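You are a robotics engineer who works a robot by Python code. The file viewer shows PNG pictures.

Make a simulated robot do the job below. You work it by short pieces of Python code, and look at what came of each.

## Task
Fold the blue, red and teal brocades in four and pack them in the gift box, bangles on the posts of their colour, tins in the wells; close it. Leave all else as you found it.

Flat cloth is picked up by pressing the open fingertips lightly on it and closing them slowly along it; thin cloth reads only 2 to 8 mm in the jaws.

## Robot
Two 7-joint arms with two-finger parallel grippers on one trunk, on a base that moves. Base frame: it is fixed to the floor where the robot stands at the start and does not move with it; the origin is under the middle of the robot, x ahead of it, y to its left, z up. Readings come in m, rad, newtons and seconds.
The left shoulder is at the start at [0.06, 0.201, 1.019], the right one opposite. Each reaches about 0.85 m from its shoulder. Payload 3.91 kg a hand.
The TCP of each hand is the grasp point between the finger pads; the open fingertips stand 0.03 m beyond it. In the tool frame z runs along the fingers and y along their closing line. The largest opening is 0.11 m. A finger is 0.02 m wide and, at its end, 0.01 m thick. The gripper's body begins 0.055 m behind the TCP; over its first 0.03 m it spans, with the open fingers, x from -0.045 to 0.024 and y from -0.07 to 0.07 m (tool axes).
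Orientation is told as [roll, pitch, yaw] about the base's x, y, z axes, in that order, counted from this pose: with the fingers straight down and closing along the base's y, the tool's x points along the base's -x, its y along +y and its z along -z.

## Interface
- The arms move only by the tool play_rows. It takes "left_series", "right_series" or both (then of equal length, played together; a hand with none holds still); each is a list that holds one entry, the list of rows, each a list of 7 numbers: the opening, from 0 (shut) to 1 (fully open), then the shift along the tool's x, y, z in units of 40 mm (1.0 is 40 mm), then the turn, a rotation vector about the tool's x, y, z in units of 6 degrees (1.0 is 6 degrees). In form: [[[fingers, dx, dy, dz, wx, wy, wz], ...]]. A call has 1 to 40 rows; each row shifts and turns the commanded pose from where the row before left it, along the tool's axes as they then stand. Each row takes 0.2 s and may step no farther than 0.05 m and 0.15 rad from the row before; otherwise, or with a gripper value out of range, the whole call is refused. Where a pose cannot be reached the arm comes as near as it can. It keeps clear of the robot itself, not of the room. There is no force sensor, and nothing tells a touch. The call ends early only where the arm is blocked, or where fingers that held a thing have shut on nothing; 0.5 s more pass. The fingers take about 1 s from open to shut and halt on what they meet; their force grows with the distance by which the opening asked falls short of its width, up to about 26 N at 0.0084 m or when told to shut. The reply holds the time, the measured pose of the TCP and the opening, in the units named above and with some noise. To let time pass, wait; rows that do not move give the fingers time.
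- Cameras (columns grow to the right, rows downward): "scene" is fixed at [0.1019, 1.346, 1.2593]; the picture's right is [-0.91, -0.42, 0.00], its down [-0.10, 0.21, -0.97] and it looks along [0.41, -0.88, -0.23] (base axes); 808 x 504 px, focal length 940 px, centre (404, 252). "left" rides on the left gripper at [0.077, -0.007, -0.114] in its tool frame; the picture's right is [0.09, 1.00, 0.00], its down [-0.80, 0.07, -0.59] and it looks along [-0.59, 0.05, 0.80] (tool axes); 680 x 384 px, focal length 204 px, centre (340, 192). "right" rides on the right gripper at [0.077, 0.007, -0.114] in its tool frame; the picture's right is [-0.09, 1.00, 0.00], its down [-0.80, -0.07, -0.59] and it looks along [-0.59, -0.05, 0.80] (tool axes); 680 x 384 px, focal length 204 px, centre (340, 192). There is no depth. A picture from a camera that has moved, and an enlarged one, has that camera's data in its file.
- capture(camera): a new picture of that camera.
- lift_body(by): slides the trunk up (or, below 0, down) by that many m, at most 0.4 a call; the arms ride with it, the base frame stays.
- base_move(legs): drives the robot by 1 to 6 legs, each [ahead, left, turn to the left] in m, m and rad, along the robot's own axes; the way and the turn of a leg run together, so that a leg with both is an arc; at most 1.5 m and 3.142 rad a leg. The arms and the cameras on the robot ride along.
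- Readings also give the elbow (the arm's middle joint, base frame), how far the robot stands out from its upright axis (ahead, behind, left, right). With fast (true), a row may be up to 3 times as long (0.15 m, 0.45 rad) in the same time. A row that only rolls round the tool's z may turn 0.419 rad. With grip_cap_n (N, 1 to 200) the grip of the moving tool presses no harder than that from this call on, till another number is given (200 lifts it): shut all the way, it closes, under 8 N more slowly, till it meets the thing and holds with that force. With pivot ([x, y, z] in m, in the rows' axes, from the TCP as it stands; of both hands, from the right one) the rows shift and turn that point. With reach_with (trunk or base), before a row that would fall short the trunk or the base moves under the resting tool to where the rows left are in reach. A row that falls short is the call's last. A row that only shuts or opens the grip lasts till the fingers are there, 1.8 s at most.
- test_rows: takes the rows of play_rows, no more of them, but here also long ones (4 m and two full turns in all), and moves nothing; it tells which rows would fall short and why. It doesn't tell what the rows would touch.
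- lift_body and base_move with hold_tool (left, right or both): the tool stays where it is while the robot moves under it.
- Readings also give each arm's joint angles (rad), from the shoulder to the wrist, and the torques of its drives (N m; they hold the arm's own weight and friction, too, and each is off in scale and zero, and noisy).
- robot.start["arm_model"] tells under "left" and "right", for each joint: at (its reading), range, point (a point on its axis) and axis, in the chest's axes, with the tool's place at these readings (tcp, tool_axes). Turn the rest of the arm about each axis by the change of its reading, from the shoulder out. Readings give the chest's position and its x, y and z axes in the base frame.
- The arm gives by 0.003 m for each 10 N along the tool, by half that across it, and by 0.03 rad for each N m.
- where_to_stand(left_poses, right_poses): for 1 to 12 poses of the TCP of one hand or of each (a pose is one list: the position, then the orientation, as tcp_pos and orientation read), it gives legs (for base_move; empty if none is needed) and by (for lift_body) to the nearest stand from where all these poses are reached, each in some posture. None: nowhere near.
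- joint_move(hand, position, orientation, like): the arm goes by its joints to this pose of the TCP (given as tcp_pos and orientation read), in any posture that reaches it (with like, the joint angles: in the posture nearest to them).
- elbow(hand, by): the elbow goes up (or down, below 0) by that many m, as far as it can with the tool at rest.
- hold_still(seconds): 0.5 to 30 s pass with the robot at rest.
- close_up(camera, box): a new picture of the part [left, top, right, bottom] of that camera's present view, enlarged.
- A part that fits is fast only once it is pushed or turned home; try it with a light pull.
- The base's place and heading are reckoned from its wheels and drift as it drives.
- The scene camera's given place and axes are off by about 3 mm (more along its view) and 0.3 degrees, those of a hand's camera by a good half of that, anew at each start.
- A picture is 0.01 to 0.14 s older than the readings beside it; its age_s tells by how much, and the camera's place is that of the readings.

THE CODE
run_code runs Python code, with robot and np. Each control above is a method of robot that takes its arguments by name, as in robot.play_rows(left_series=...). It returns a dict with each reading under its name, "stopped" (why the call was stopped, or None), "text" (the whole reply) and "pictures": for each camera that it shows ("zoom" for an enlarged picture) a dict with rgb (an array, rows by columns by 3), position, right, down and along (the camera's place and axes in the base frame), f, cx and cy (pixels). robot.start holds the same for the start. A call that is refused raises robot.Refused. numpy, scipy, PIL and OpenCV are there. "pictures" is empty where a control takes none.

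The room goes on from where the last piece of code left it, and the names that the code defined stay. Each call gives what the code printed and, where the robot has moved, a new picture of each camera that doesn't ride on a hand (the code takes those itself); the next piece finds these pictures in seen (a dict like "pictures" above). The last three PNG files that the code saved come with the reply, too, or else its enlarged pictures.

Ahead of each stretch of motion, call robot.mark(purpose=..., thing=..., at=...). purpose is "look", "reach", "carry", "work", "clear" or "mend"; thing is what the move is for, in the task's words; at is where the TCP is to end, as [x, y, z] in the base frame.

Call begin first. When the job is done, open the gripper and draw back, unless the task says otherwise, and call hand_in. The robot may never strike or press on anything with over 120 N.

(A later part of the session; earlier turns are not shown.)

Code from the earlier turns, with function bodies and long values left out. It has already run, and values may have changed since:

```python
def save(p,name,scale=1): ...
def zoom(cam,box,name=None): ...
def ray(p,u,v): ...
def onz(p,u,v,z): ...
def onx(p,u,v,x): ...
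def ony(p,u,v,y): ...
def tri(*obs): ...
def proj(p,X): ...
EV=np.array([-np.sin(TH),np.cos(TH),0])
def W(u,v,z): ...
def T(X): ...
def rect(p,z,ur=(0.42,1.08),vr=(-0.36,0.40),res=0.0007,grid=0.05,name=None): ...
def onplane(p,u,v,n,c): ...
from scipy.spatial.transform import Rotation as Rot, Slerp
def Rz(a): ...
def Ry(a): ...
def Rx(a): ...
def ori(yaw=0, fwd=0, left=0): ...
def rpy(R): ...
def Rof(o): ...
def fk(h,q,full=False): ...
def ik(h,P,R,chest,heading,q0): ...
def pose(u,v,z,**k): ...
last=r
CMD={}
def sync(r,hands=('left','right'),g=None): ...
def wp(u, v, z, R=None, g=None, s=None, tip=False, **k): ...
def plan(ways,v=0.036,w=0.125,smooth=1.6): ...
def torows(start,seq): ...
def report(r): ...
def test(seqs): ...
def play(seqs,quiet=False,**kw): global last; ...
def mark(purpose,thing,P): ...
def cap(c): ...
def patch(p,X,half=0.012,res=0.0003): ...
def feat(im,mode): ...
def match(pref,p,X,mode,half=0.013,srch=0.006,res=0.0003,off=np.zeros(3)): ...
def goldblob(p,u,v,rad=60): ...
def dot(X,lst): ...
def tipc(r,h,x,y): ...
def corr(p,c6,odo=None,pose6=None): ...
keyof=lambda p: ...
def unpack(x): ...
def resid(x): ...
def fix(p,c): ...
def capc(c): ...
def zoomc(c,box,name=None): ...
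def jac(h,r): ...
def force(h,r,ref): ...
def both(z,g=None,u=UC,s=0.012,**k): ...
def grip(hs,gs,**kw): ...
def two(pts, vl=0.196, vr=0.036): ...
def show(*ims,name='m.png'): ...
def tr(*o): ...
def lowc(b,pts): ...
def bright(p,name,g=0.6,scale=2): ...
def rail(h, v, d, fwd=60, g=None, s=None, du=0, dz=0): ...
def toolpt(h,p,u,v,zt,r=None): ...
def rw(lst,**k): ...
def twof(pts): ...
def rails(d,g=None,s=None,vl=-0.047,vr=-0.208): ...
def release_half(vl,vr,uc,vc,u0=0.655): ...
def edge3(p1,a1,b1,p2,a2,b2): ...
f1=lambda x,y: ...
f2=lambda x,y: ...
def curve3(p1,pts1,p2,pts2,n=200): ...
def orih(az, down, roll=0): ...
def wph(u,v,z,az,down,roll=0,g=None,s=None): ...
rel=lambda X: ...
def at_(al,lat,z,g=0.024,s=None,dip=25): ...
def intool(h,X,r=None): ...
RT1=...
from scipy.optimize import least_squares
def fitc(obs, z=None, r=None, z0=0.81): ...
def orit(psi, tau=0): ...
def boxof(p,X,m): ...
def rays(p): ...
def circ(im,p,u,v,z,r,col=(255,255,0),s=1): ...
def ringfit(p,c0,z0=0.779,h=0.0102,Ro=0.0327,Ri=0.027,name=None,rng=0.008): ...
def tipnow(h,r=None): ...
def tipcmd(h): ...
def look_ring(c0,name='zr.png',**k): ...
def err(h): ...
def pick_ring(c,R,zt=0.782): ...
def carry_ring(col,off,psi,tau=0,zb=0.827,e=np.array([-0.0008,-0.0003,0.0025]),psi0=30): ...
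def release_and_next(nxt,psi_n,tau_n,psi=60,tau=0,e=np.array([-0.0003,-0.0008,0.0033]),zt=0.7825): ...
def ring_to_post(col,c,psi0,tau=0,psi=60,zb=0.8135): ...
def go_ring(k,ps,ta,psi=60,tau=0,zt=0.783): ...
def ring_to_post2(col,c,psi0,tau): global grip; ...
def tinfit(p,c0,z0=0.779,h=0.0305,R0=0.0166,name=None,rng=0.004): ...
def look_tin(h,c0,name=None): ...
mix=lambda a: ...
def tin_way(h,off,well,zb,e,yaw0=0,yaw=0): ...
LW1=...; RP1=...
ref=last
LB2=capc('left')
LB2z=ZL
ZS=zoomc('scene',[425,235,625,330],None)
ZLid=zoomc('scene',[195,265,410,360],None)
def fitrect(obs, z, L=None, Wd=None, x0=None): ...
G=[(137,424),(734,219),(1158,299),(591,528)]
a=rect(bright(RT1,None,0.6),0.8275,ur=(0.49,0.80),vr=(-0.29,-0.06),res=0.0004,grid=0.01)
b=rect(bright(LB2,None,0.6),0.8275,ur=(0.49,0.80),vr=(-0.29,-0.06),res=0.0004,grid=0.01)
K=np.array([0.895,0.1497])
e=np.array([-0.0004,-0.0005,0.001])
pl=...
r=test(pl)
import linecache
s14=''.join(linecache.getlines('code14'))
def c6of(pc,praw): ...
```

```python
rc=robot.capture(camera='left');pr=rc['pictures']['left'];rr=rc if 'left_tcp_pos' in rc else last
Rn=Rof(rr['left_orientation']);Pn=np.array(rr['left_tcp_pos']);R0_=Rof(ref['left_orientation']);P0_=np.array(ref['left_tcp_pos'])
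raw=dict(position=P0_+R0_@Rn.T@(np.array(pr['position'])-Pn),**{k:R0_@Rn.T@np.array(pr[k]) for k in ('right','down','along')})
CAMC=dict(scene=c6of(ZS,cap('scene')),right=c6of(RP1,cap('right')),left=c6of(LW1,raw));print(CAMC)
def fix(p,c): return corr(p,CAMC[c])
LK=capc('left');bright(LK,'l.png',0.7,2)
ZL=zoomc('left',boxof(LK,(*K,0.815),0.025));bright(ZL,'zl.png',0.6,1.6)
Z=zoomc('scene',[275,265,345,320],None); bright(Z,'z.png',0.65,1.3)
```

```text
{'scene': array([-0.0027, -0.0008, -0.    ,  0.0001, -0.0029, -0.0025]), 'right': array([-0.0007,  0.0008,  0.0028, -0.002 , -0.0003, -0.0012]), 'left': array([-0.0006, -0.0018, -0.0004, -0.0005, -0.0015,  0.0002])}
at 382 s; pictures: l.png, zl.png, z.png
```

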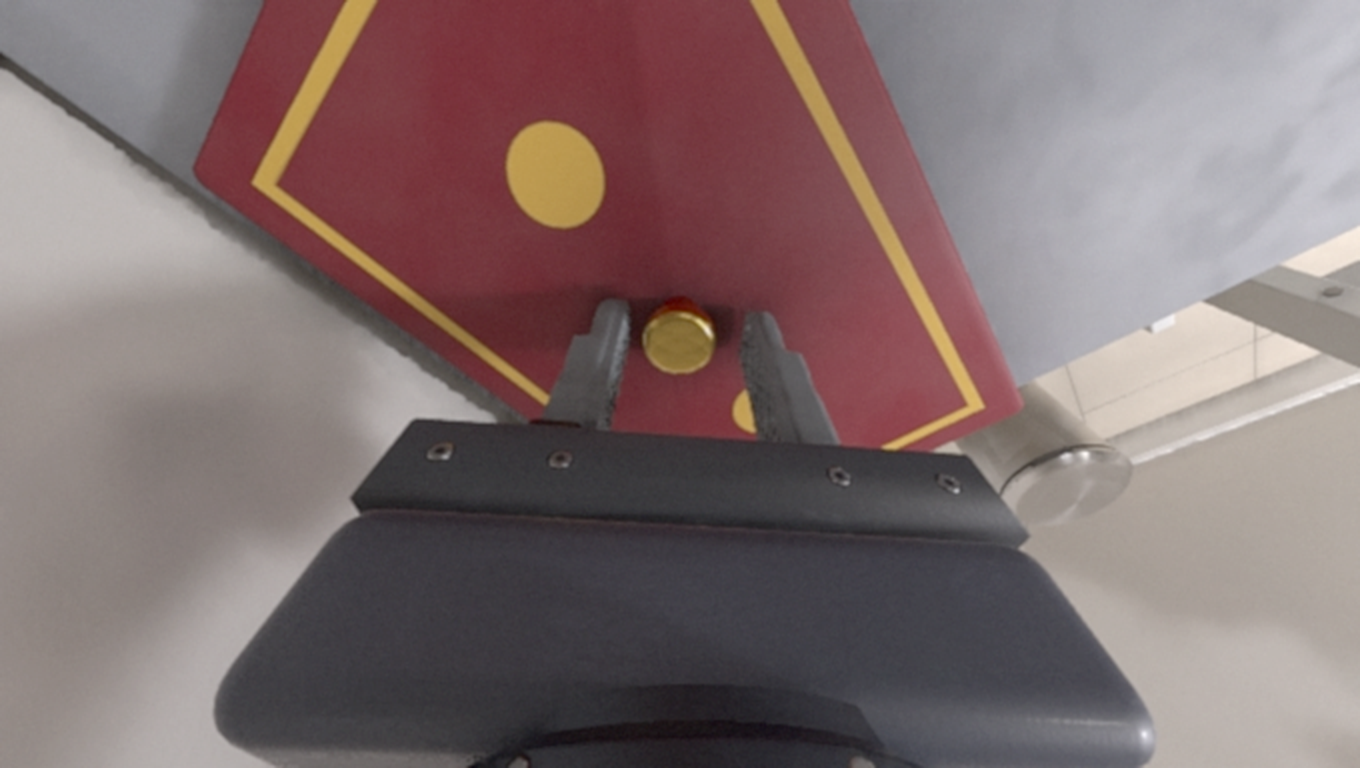

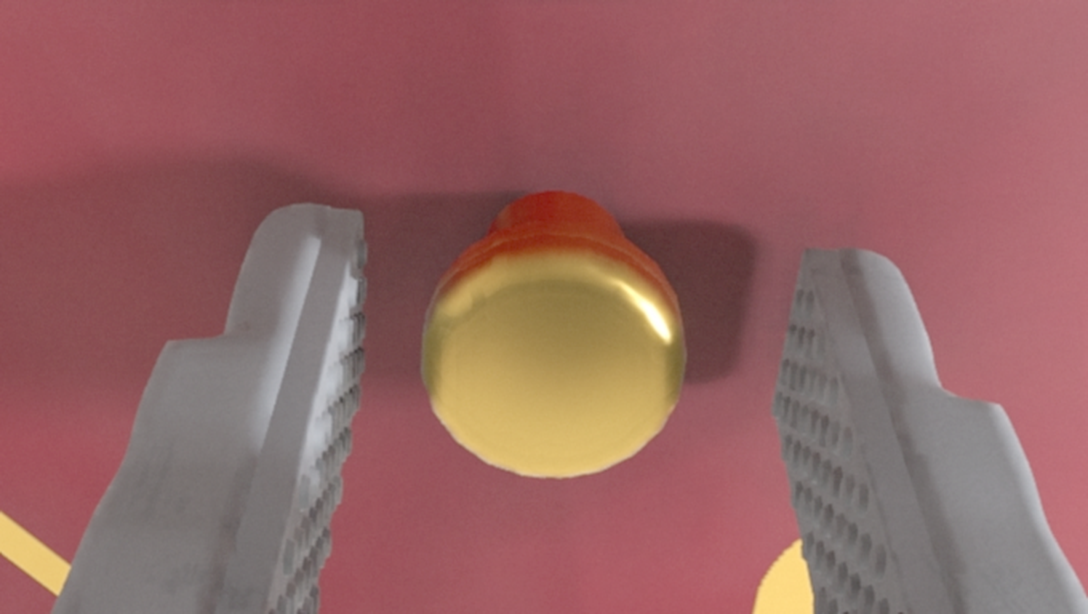

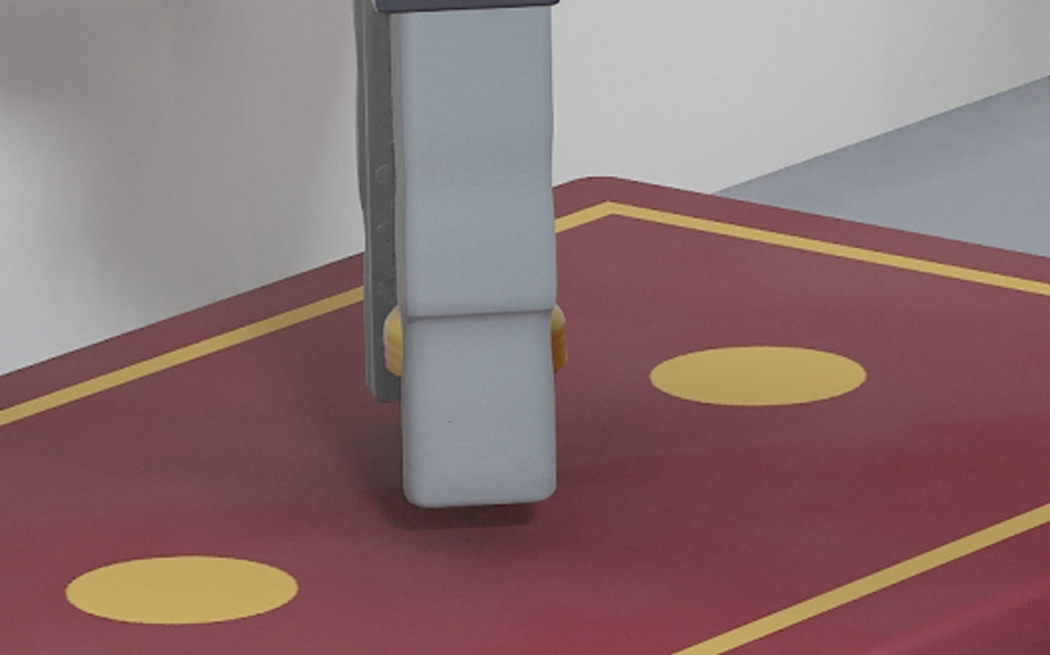

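```python
cc=CMD['left'];P_=cc['P']+cc['R']@np.array([0.0015,-0.001,0])
r=play({'left':[dict(P=P_,R=cc['R'],g=0.036),dict(P=P_,R=cc['R'],g=0.0)]},grip_cap_n=200)
ref=last
def lidmeas(z,name=None,c0=None,deg0=None):
    # gold line of the lid in the left picture: outer edges
    p=capc('left');rgb=np.asarray(p['rgb']).astype('float32');f=rgb[...,1]/(rgb[...,0]+5)*(rgb[...,2]/(rgb[...,0]+5)<0.62)
    from scipy.ndimage import map_coordinates
    a=np.array([np.cos(np.radians(deg0)),np.sin(np.radians(deg0))]);b=np.array([-a[1],a[0]]);obs=[]
    for e,n,tn,hl,hw in (('+a',a,b,0.1275,0.07),('-a',-a,b,0.1275,0.07),('+b',b,a,0.0785,0.12),('-b',-b,a,0.0785,0.12)):
        pts=[]
        for s_ in np.linspace(-hw,hw,25):
            ds=np.linspace(-0.009,0.009,73);X=[c0+n*(hl+d)+tn*s_ for d in ds];px=np.array([proj(p,W(x[0],x[1],z)) for x in X])
            if px.min()<2 or px[:,0].max()>678 or (px[:,1]>200+(px[:,0]-200)*0.06).any() or ((np.abs(px[:,0]-343)<80)&(px[:,1]>145)).any(): continue
            v_=map_coordinates(f,[px[:,1]-0.5,px[:,0]-0.5],order=1);w_=np.clip(v_-0.55,0,None)
            if w_.max()<0.1 or w_[0]>0 or w_[-1]>0: continue
            pts.append(tuple((px*w_[:,None]).sum(0)/w_.sum()))
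        if pts: obs.append((p,1,e,pts))
    return fitrect(obs,z,x0=[c0[0],c0[1],np.radians(deg0),0.255,0.157]),[(o[2],len(o[3])) for o in obs]
m=lidmeas(0.7995,c0=K,deg0=90);print(m,tipnow('left'))
```

```text
t 383.3 stopped None
  left tcp [0.8947 0.1479 0.8364] tip [0.8946 0.1478 0.8064] err mm [-0.4 -0.6  2.4] rot [-0.003  0.001 -0.003] w 0.025
     q [-0.194, 1.344, -0.398, 0.501, 0.042, 1.347, 0.867] tq [-7.18, -18.81, -0.06, -5.59, -0.1, -0.08, -0.01]
  right tcp [ 0.6434 -0.3453  0.9341] tip [ 0.6434 -0.3453  0.9041] err mm [-1.6 -0.3  4.1] rot [ 0.     0.    -0.006] w 0.0595
     q [-0.543, 0.597, -1.131, 1.728, 0.271, 0.974, -2.168] tq [-3.42, -8.58, -0.44, -5.49, -0.06, -0.07, -0.19]
  chest [0.2068, -0.0238, 1.0189]
({'c': array([0.8925, 0.1491]), 'deg': np.float64(89.67), 'L': np.float64(0.2534), 'W': np.float64(0.1536), 'rms': 0.03}, [('+a', 1), ('-a', 11), ('+b', 18), ('-b', 10)]) [0.8946 0.1478 0.8064]
at 383 s; pictures: scene
```

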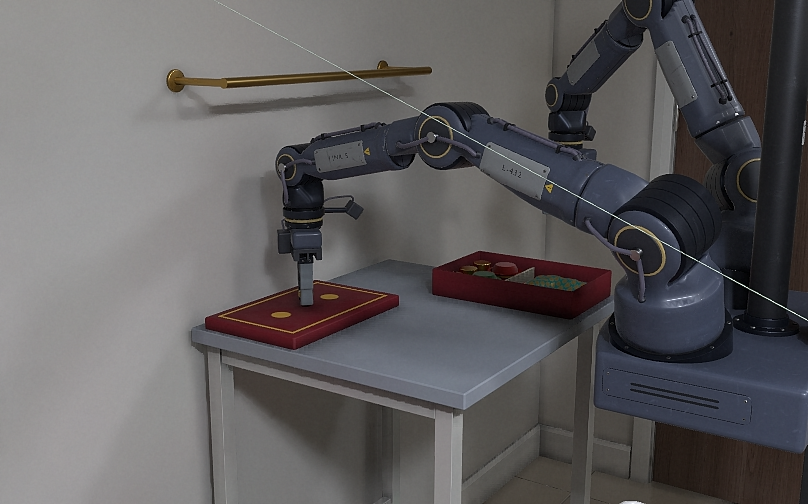

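```python
offK=intool('left',np.array([0.8925,0.1491,0.779]))-np.array([0,0.0023,0]);print(offK)
BOX=np.array([0.6476,-0.177]);R_=ori(yaw=-45);e=np.array([-0.0005,-0.0008,0.002])
X=np.r_[BOX,0.8335]-T(R_@(offK-np.array([0,0,0.03])))-e;t=tipcmd('left')
w=[wp(t[0],t[1],t[2]+0.02,tip=True,yaw=45,s=0.014),wp(0.868,0.124,0.87,tip=True,yaw=38,s=0.026),wp(0.765,0.0,0.882,tip=True,yaw=0,s=0.032),wp(X[0]+0.006,X[1]+0.009,0.876,tip=True,yaw=-43,s=0.032),wp(*X,R=R_,tip=True,s=0.01)]
pl=plan({'left':w},w=0.11,smooth=2.4);r=test(pl)
if 'every row' in r['text']:
    mark('carry','lid: onto the gift box',W(X[0],X[1],0.868))
    r=play(pl)
    zt=tipnow('left')[2]-0.8064+0.7995;m=lidmeas(zt,c0=BOX,deg0=0);print(zt,m)
    ZS=zoomc('scene',[425,230,625,330],None); bright(ZS,'z.png',0.65,1.6)
    ZR=zoomc('right',[235,150,460,220],None);bright(ZR,'zr.png',0.6,2)
    LK=capc('left');bright(LK,'l.png',0.7,2)
```

```text
[0.0005 0.0002 0.0574]
test: 21 rows; every row is in reach
t 388.4 stopped None
  left tcp [ 0.6479 -0.177   0.8906] tip [ 0.648  -0.1769  0.8606] err mm [-0.4 -0.3  1.7] rot [ 0.001 -0.004  0.004] w 0.025
     q [-0.836, 1.131, -0.075, 1.148, -0.199, 1.121, 0.122] tq [-4.4, -16.52, 1.38, -5.66, 0.01, 0.01, -0.06]
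  right tcp [ 0.6435 -0.3458  0.9339] tip [ 0.6435 -0.3458  0.9039] err mm [-1.5 -0.8  3.9] rot [ 0.     0.    -0.006] w 0.0595
     q [-0.543, 0.597, -1.131, 1.726, 0.271, 0.976, -2.166] tq [-3.19, -8.44, -0.05, -5.61, -0.05, -0.11, -0.19]
  chest [0.2062, -0.0245, 1.0184]
0.85370029999918 ({'c': array([ 0.6488, -0.1742]), 'deg': np.float64(0.04), 'L': np.float64(0.2541), 'W': np.float64(0.1533), 'rms': 0.1}, [('+a', 1), ('-a', 10), ('+b', 18), ('-b', 10)])
at 388 s; pictures: scene, z.png, zr.png, l.png
```

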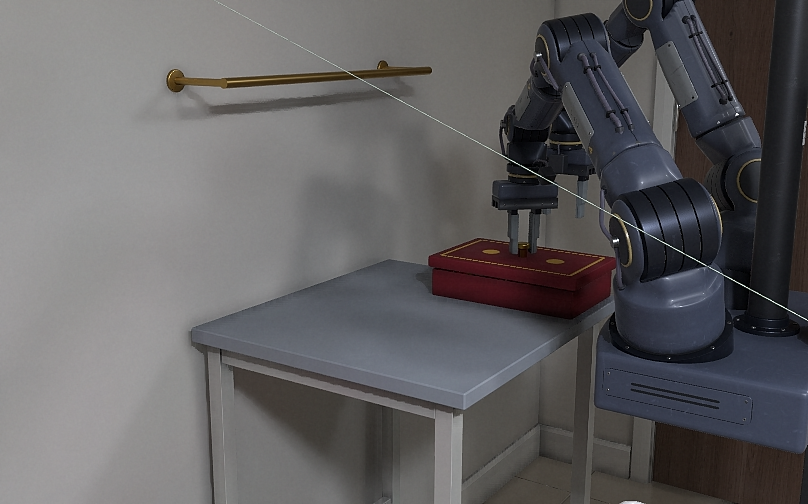

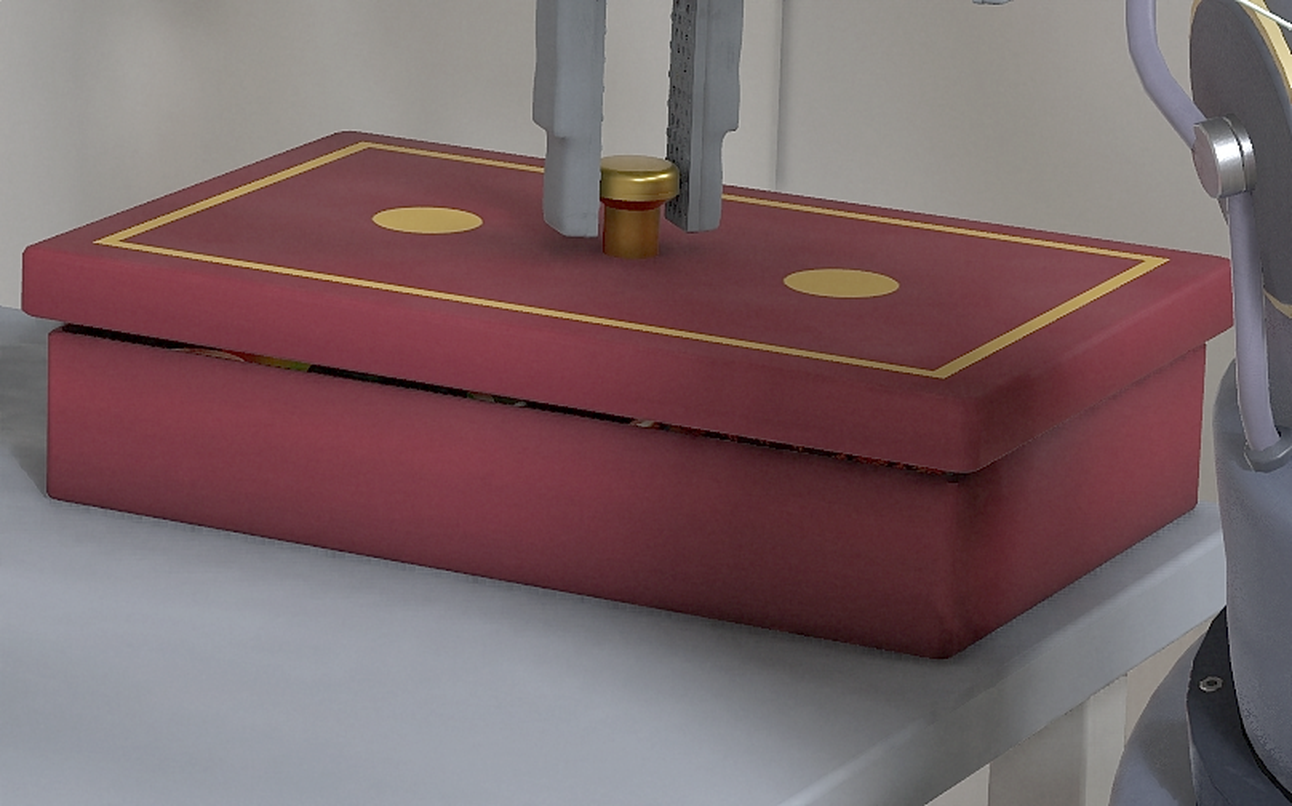

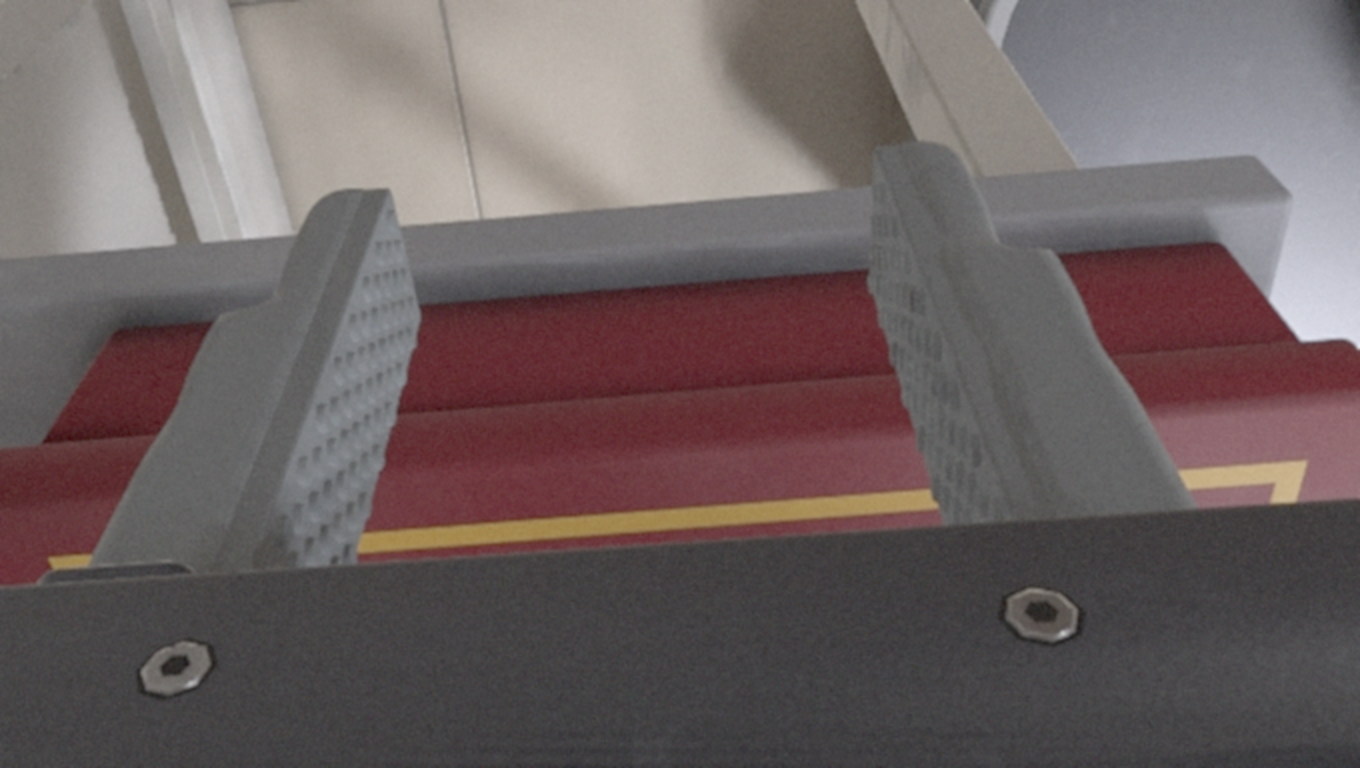

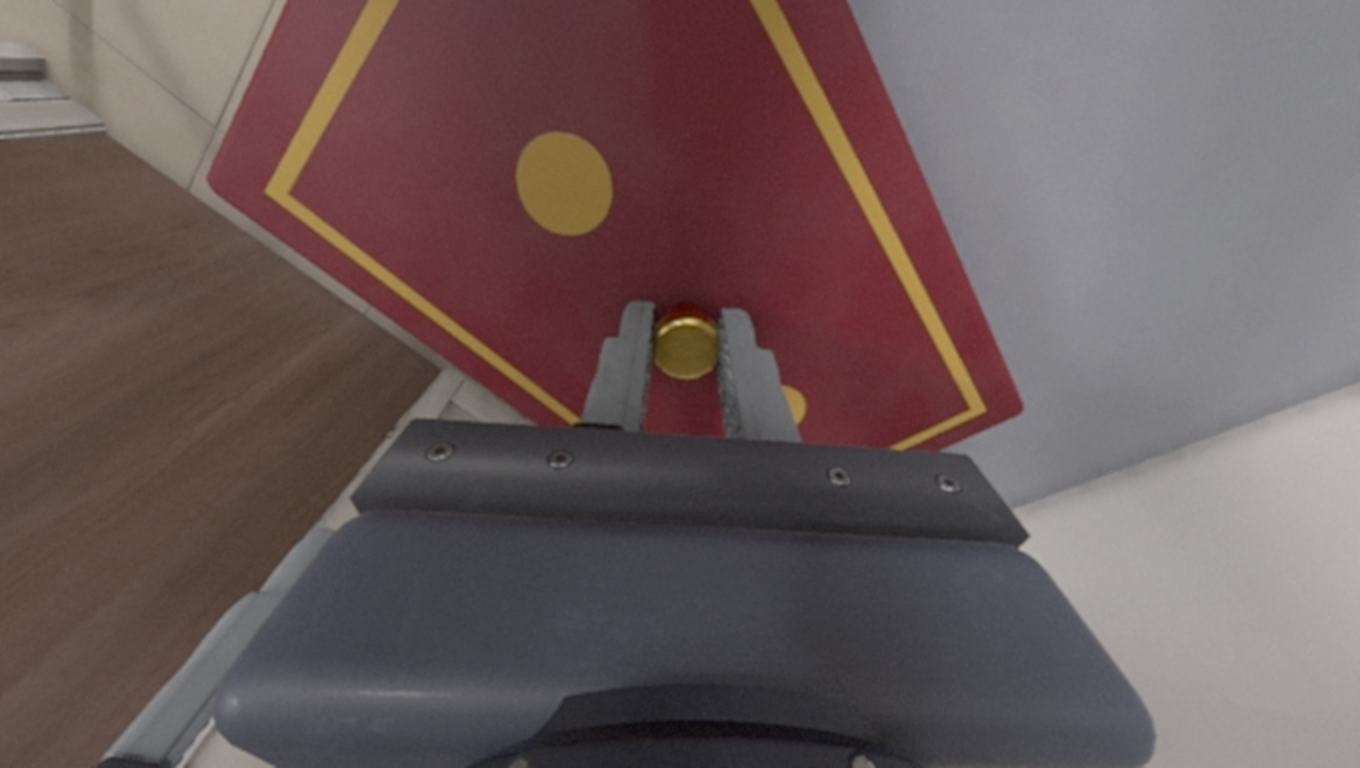

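```python
print('box base R',[T(onz(ZR,x/2,y/2,0.779))[:2].round(4) for x,y in [(125,329),(420,305),(870,270),(1210,243)]])
print('lid lower edge R',[T(onz(ZR,x/2,y/2,0.8332))[:2].round(4) for x,y in [(45,443),(400,413),(895,373),(1115,355),(1335,340)]])
print('gold near-right',tr((ZR,1307/2,461/2),(ZS,1171/1.6,259/1.6),(LK,264/2,192/2)))
print('gold far-right',tr((ZR,48/2,557/2),(ZS,363/1.6,142/1.6)))
print('gold far-left',tr((LK,988/2,411/2),(ZS,92/1.6,243/1.6)))
Gs=np.array([T(onz(ZS,x/1.6,y/1.6,0.8537))[:2] for x,y in [(92,243),(363,142),(1171,259),(944,379)]]);print(Gs,Gs.mean(0))
print('box ends R',[T(onplane(ZR,x/2,y/2,EV,-0.267))[[0,2]].round(4) for x,y in [(117,332),(48,438),(1219,245),(1297,340)]])
print('lid end R',[T(onplane(ZR,x/2,y/2,EV,-0.272))[[0,2]].round(4) for x,y in [(1350,342)]])
for nm,pts,vv in (('box left side',[(49,340),(48,490)],-0.0875),('lid left side',[(23,260),(23,310)],-0.0825)): print(nm,[T(onplane(ZS,x/1.6,y/1.6,EV,vv)).round(4) for x,y in pts])
```

```text
box base R [array([ 0.7821, -0.2654]), array([ 0.7058, -0.2651]), array([ 0.5934, -0.2643]), array([ 0.5113, -0.2639])]
lid lower edge R [array([ 0.7799, -0.27  ]), array([ 0.7014, -0.2706]), array([ 0.5966, -0.2708]), array([ 0.5515, -0.2709]), array([ 0.5072, -0.2703])]
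gold near-right (array([ 0.5178, -0.255 ,  0.8524]), [0.0002, 0.0005, 0.0007])
gold far-right (array([ 0.7776, -0.2547,  0.8538]), [0.0006, 0.0006])
gold far-left (array([ 0.7778, -0.0944,  0.8546]), [0.0001, 0.0001])
[[ 0.7794 -0.0973]
 [ 0.7793 -0.2569]
 [ 0.5158 -0.2509]
 [ 0.5152 -0.0916]] [ 0.6474 -0.1742]
box ends R [array([0.7822, 0.783 ]), array([0.7828, 0.827 ]), array([0.5121, 0.7856]), array([0.5116, 0.8274])]
lid end R [array([0.5062, 0.8367])]
box left side [array([ 0.7875, -0.0875,  0.826 ]), array([ 0.7874, -0.0875,  0.7815])]
lid left side [array([ 0.7934, -0.0825,  0.8498]), array([ 0.7932, -0.0825,  0.8351])]
at 388 s; pictures: none, as the robot has not moved
```

```python
ref=last;t=tipcmd('left')
mark('work','lid: close the gift box',W(t[0],t[1],0.868))
pl=plan({'left':[wp(t[0]-0.0003,t[1]-0.0002,t[2]-0.003,tip=True,yaw=-45.3,s=0.004),wp(t[0]-0.0003,t[1]-0.0002,t[2]-0.012,tip=True,yaw=-45.3,s=0.004)]})
r=play(pl);print(force('left',r,ref))
zt=tipnow('left')[2]-0.8064+0.7995;m=lidmeas(zt,c0=BOX,deg0=0);print(zt,m)
ZS=zoomc('scene',[425,230,625,330],None); bright(ZS,'z.png',0.65,1.6)
```

```text
t 389.7 stopped None
  left tcp [ 0.6479 -0.1772  0.8792] tip [ 0.648  -0.1771  0.8492] err mm [-0.1 -0.3  2.3] rot [ 0.002 -0.003 -0.   ] w 0.025
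     q [-0.831, 1.148, -0.075, 1.155, -0.202, 1.1, 0.117] tq [-4.47, -16.75, 1.29, -5.58, -0.03, -0.05, -0.07]
  right tcp [ 0.6435 -0.3458  0.9339] tip [ 0.6435 -0.3458  0.9039] err mm [-1.5 -0.8  3.9] rot [ 0.     0.    -0.006] w 0.0595
     q [-0.543, 0.597, -1.131, 1.726, 0.271, 0.976, -2.166] tq [-3.52, -8.51, -0.53, -5.7, -0.12, -0.07, -0.19]
  chest [0.2062, -0.0245, 1.0184]
[ 0.2 -0.3 -0.4]
0.84230023999968 ({'c': array([ 0.6488, -0.1744]), 'deg': np.float64(-0.46), 'L': np.float64(0.2541), 'W': np.float64(0.1533), 'rms': 0.09}, [('+a', 2), ('-a', 9), ('+b', 18), ('-b', 10)])
at 390 s; pictures: scene, z.png
```

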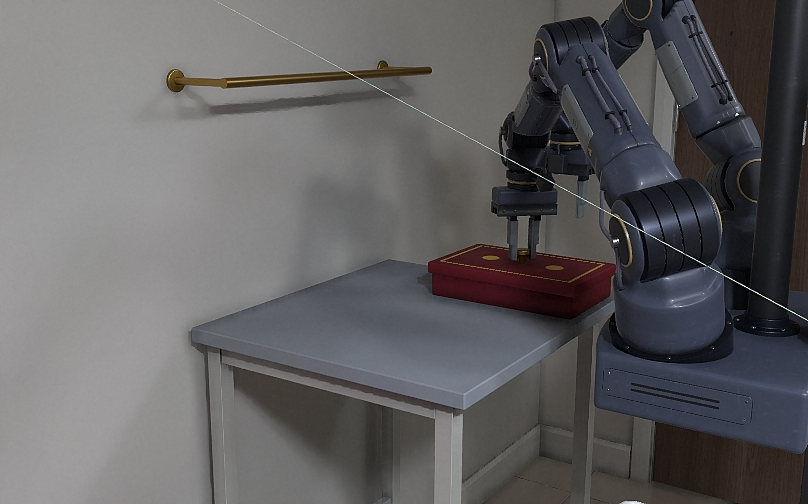

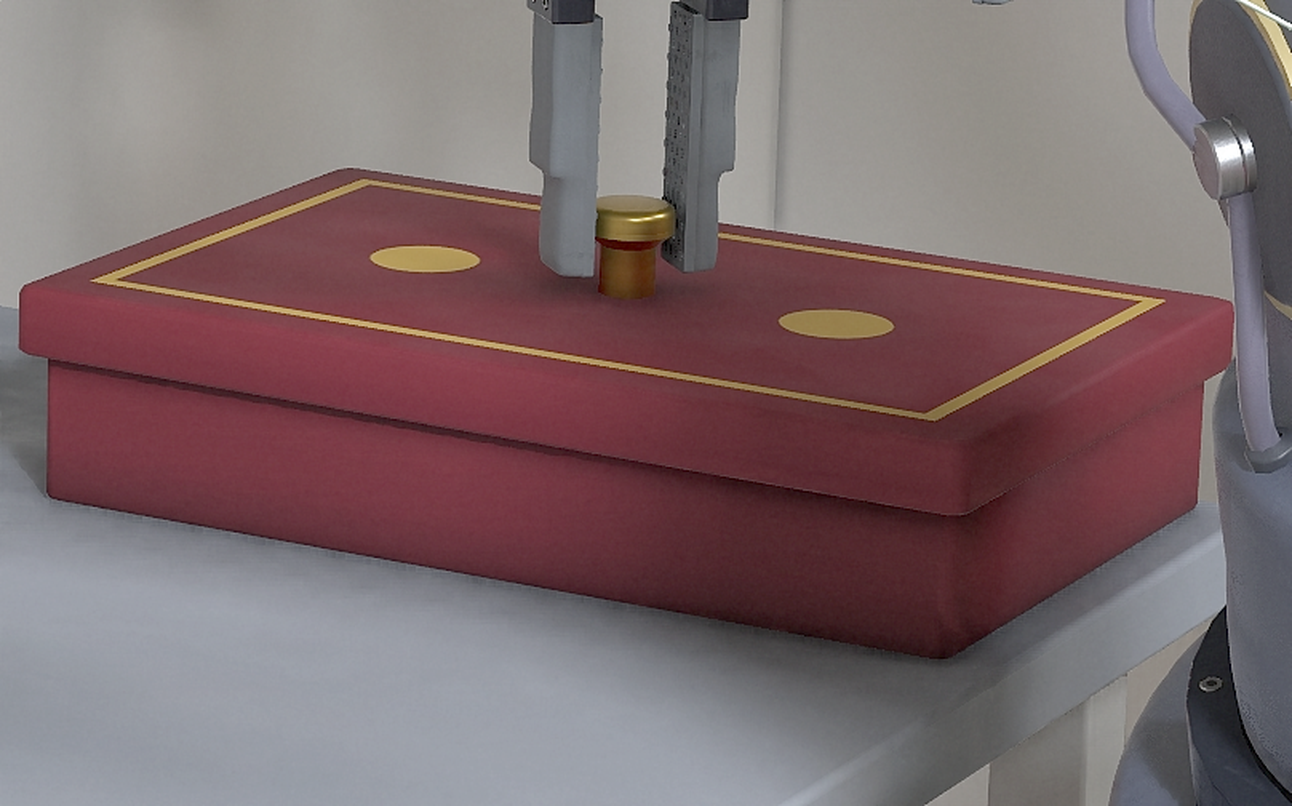

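```python
t=tipcmd('left')
pl=plan({'left':[wp(t[0],t[1],t[2]-0.013,tip=True,yaw=-45.3,s=0.004)]})
r=play(pl);print(force('left',r,ref))
zt=tipnow('left')[2]-0.8064+0.7995;m=lidmeas(zt,c0=BOX,deg0=0);print(zt,m)
ZS=zoomc('scene',[425,230,625,330],None); bright(ZS,'z.png',0.65,1.6)
ZR=zoomc('right',[235,150,460,220],None);bright(ZR,'zr.png',0.6,2)
```

```text
t 390.9 stopped None
  left tcp [ 0.6479 -0.1773  0.8701] tip [ 0.6479 -0.1773  0.8401] err mm [-0.1 -0.4  6.2] rot [ 0.  0. -0.] w 0.025
     q [-0.824, 1.162, -0.073, 1.157, -0.201, 1.08, 0.115] tq [-3.09, -12.04, 1.14, -3.53, 0.0, -0.56, -0.12]
  right tcp [ 0.6431 -0.3456  0.934 ] tip [ 0.6431 -0.3456  0.904 ] err mm [-1.9 -0.6  4. ] rot [ 0.     0.    -0.006] w 0.0595
     q [-0.541, 0.599, -1.131, 1.726, 0.271, 0.976, -2.166] tq [-3.28, -7.69, 0.02, -6.04, -0.01, -0.13, -0.27]
  chest [0.2057, -0.0241, 1.0186]
[-1.1  1.1  9.2]
0.8331999999999999 ({'c': array([ 0.6479, -0.1746]), 'deg': np.float64(-0.53), 'L': np.float64(0.2534), 'W': np.float64(0.1538), 'rms': 0.04}, [('+a', 1), ('-a', 11), ('+b', 18), ('-b', 10)])
at 391 s; pictures: scene, z.png, zr.png
```

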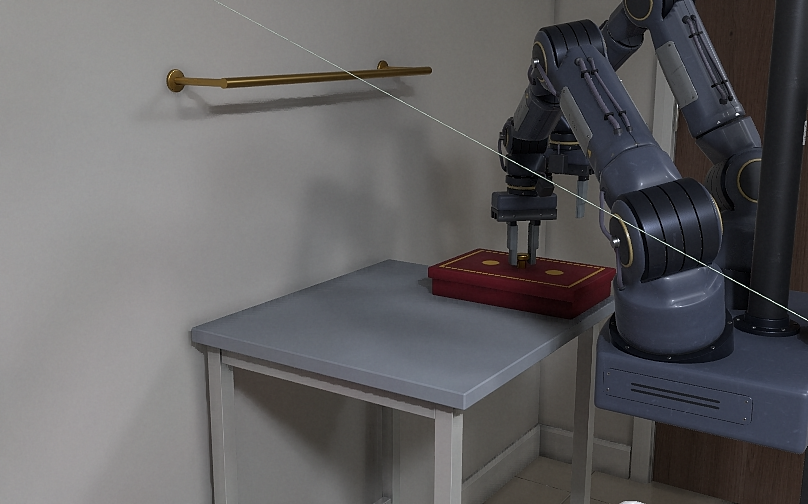

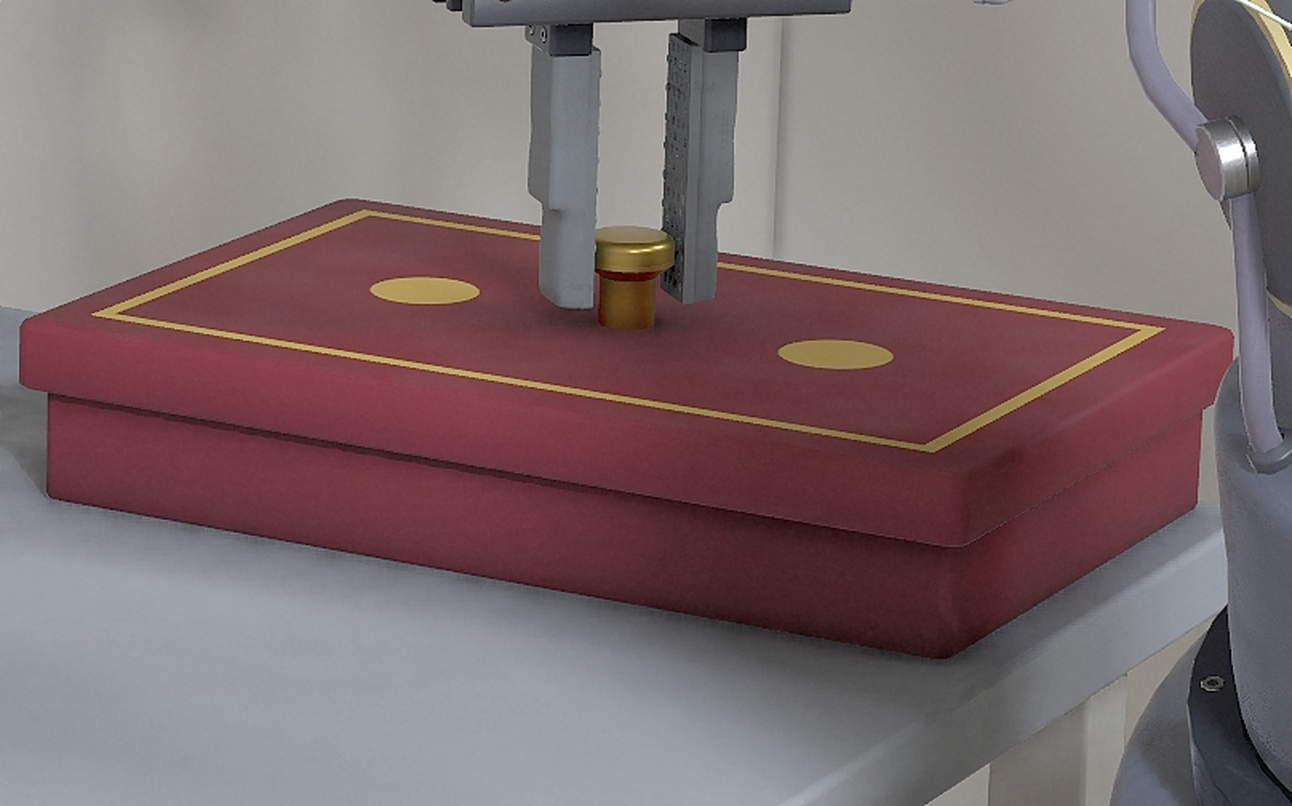

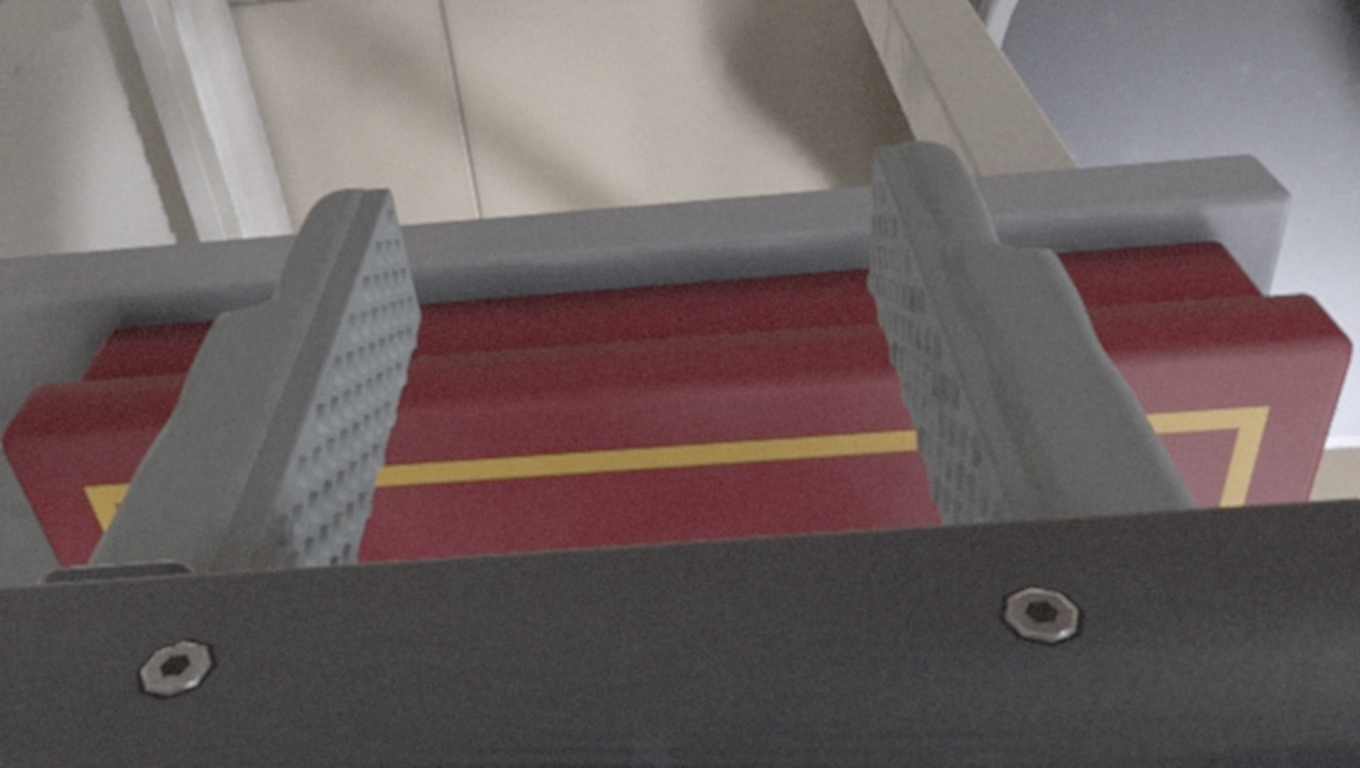

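```python
LK=capc('left')
print('near-right',tr((ZR,1269/2,406/2),(ZS,1167/1.6,328/1.6)))
print('far-right',tr((ZR,84/2,486/2),(ZS,364/1.6,210/1.6)))
for n,(x,y),uv in (('far-left',(90,315),(0.7778,-0.0967)),('near-left',(932,453),(0.518,-0.0957)),('near-right',(1167,328),(0.5175,-0.2565)),('far-right',(364,210),(0.777,-0.2575))):
    print(n,T(onplane(ZS,x/1.6,y/1.6,EV,uv[1])).round(4))
# heights along the left face (v=-0.0875 box, -0.0825 lid)
print('box foot',[T(onplane(ZS,x/1.6,y/1.6,EV,-0.0875)).round(4) for x,y in [(55,498),(500,578),(930,657)]])
print('lid lower edge',[T(onplane(ZS,x/1.6,y/1.6,EV,-0.0822)).round(4) for x,y in [(30,388),(500,467),(950,547)]])
Zo=dict(ZS);
print('earlier rim (open box), same plane')
import copy
Zp=zoomc('scene',[425,235,625,330])
print([T(onplane(Zp,x/1.6,y/1.6,EV,-0.0895)).round(4) for x,y in [(75,321),(520,393),(935,461)]],[T(onplane(Zp,x/1.6,y/1.6,EV,-0.0875)).round(4) for x,y in [(52,483),(500,563),(935,642)]])
print('lid on table: lower edge, gold corner',T(onplane(ZLid,300/1.6,556/1.6,EV,0.2942)).round(4),T(onplane(ZLid,137/1.6,424/1.6,EV,0.2795)).round(4),T(onplane(ZLid,591/1.6,528/1.6,EV,0.2795)).round(4))
```

```text
near-right (array([ 0.5168, -0.254 ,  0.8328]), [0.0003, 0.0003])
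far-right (array([ 0.7772, -0.2559,  0.8321]), [0.0008, 0.0008])
far-left [ 0.7795 -0.0967  0.8326]
near-left [ 0.5194 -0.0957  0.832 ]
near-right [ 0.518  -0.2565  0.8321]
far-right [ 0.7788 -0.2575  0.8322]
box foot [array([ 0.785 , -0.0875,  0.7795]), array([ 0.6413, -0.0875,  0.7795]), array([ 0.5139, -0.0875,  0.779 ])]
lid lower edge [array([ 0.7905, -0.0822,  0.8126]), array([ 0.6395, -0.0822,  0.8126]), array([ 0.5074, -0.0822,  0.8115])]
earlier rim (open box), same plane
[array([ 0.78  , -0.0895,  0.8275]), array([ 0.6376, -0.0895,  0.8276]), array([ 0.5156, -0.0895,  0.8275])] [array([ 0.786 , -0.0875,  0.779 ]), array([ 0.6413, -0.0875,  0.7791]), array([ 0.5125, -0.0875,  0.7789])]
lid on table: lower edge, gold corner [0.9032 0.2942 0.7795] [0.9757 0.2795 0.7999] [0.8146 0.2795 0.7995]
at 391 s; pictures: 684_zoom.png
```

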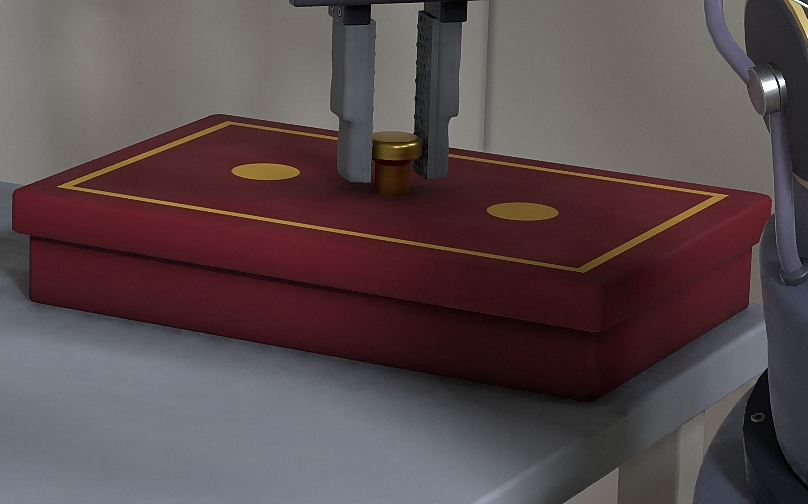

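```python
t=tipcmd('left')
w=[wp(t[0],t[1],t[2]+0.004,tip=True,yaw=-45.3,g=0.05),wp(t[0],t[1],0.88,tip=True,yaw=-45.3,g=0.06,s=0.02),wp(0.635,-0.10,0.94,tip=True,yaw=-50,g=0.08),wp(0.62,0.10,0.98,tip=True,yaw=-60,g=0.09)]
w[0]['n']=3
pl=plan({'left':w});r=test(pl)
if 'every row' in r['text']:
    mark('clear','gift box: let go of the lid and draw back',pl['left'][-1]['P'])
    r=play(pl)
    ZS=zoomc('scene',[425,230,625,330],None); bright(ZS,'z.png',0.65,1.6)
    LK=capc('left');bright(LK,'l.png',0.7,2)
    save(robot.start['pictures']['scene'],'start.png')
```

```text
test: 16 rows; every row is in reach
t 395.4 stopped None
  left tcp [0.6193 0.1004 1.0107] tip [0.6192 0.1004 0.9807] err mm [-0.7  0.4  0.7] rot [-0.001  0.002  0.002] w 0.09
     q [-0.513, 0.38, -0.086, 1.747, -0.309, 1.182, -0.469] tq [-4.01, -7.32, 2.03, -5.03, 0.03, 0.07, 0.0]
  right tcp [ 0.6434 -0.3452  0.9341] tip [ 0.6434 -0.3452  0.9041] err mm [-1.6 -0.2  4.1] rot [ 0.     0.    -0.006] w 0.0595
     q [-0.541, 0.599, -1.131, 1.724, 0.271, 0.976, -2.166] tq [-3.54, -8.86, -0.23, -5.72, -0.08, -0.04, -0.19]
  chest [0.206, -0.0235, 1.0184]
at 395 s; pictures: scene, z.png, l.png, start.png
```

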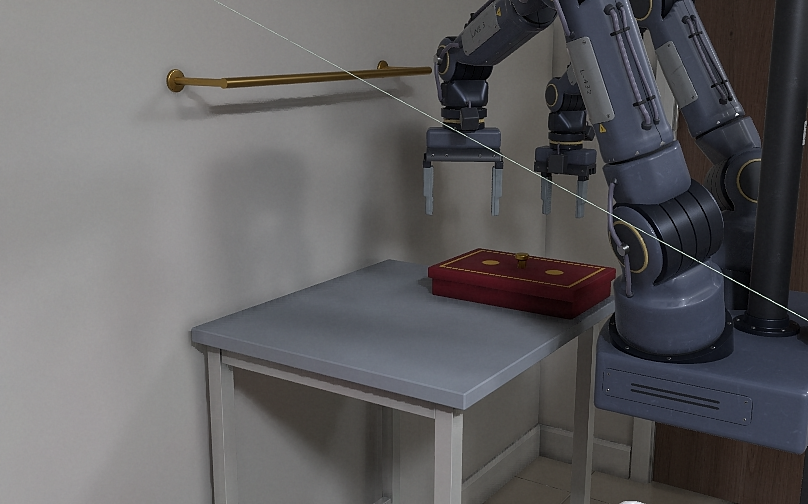

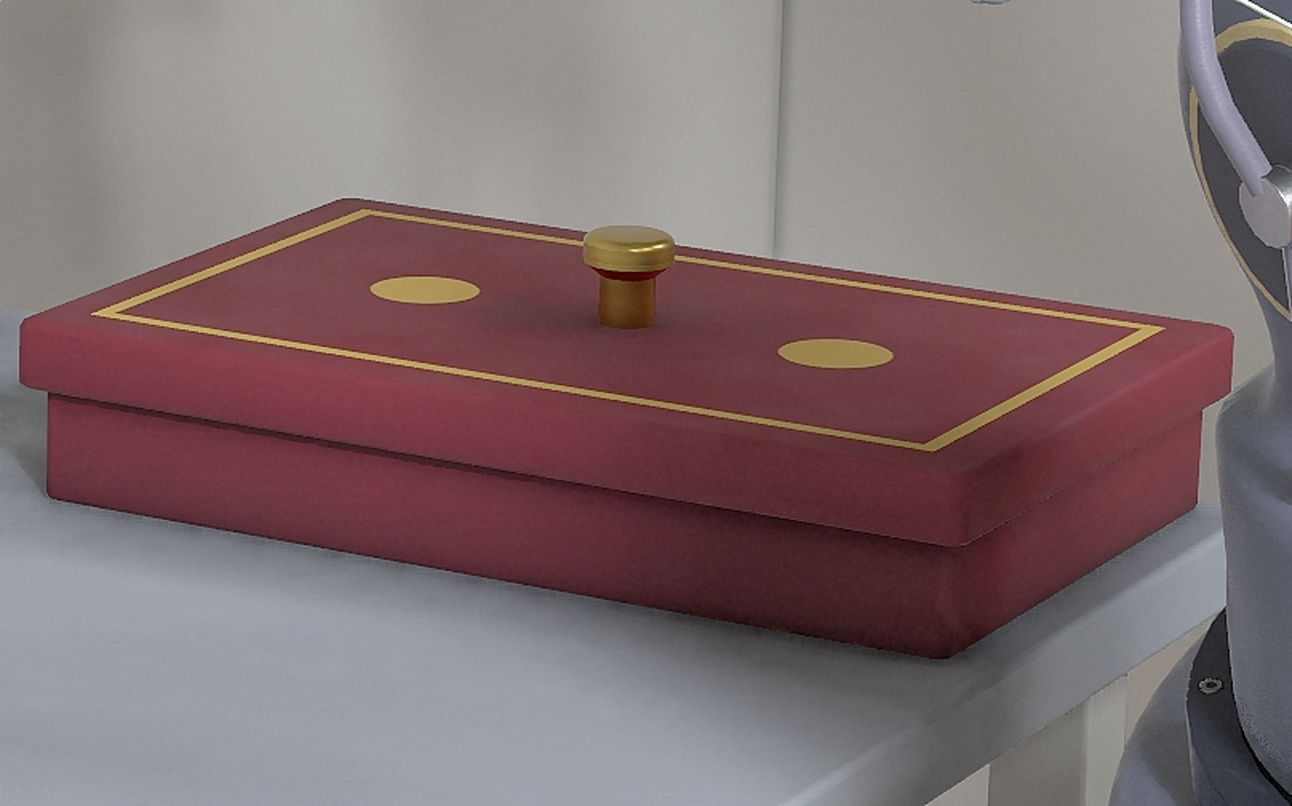

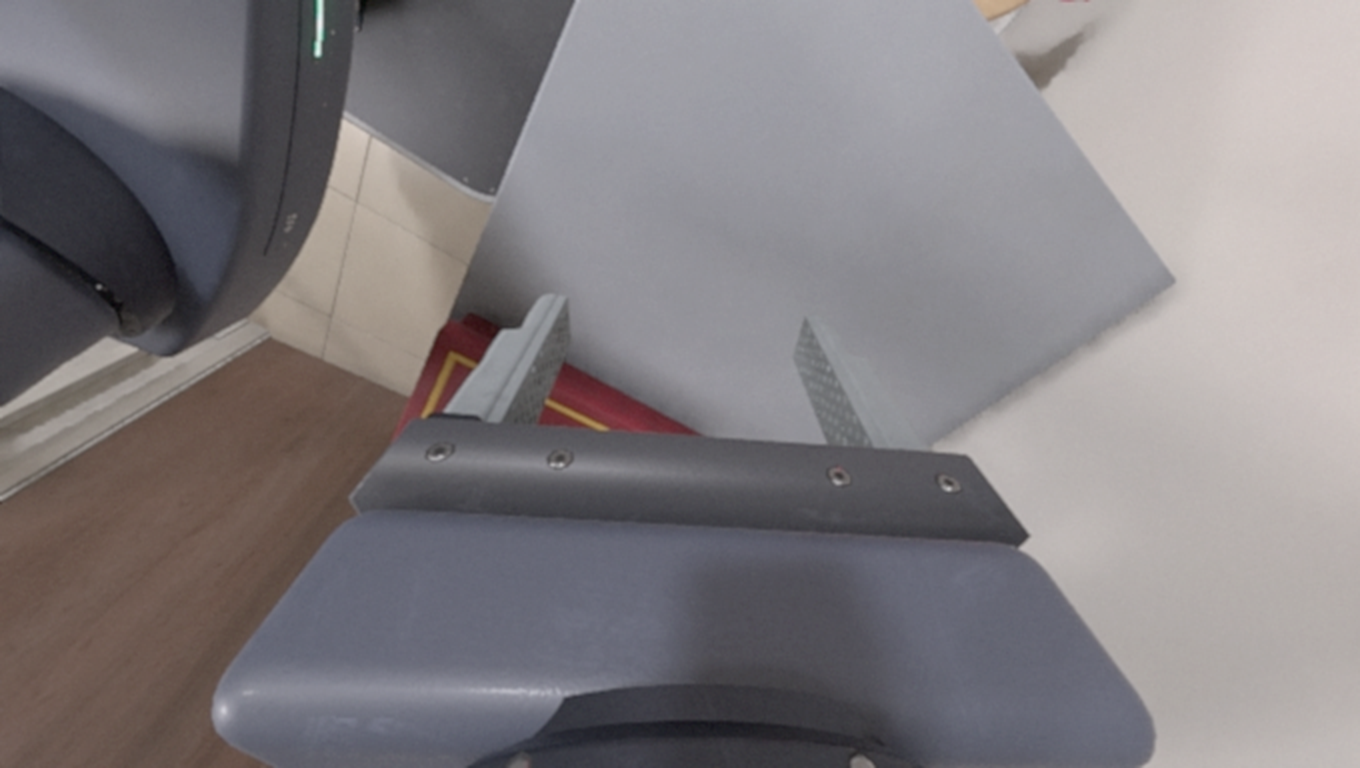

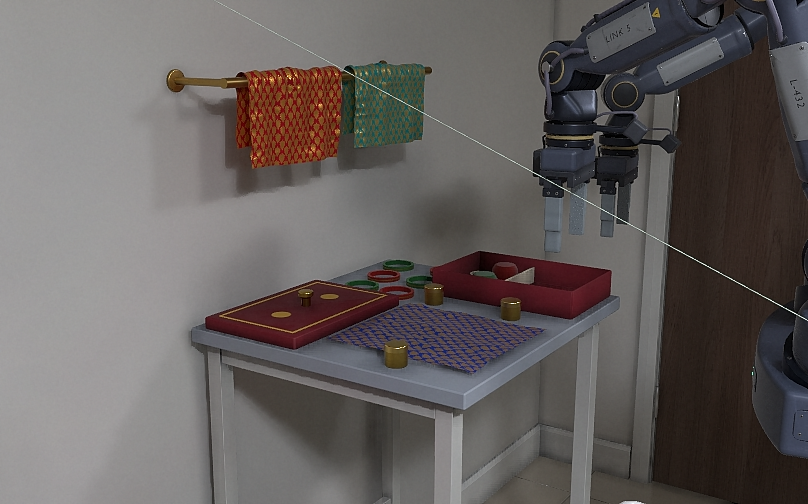

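Request:
hand_in()

```text
Handed in.
```

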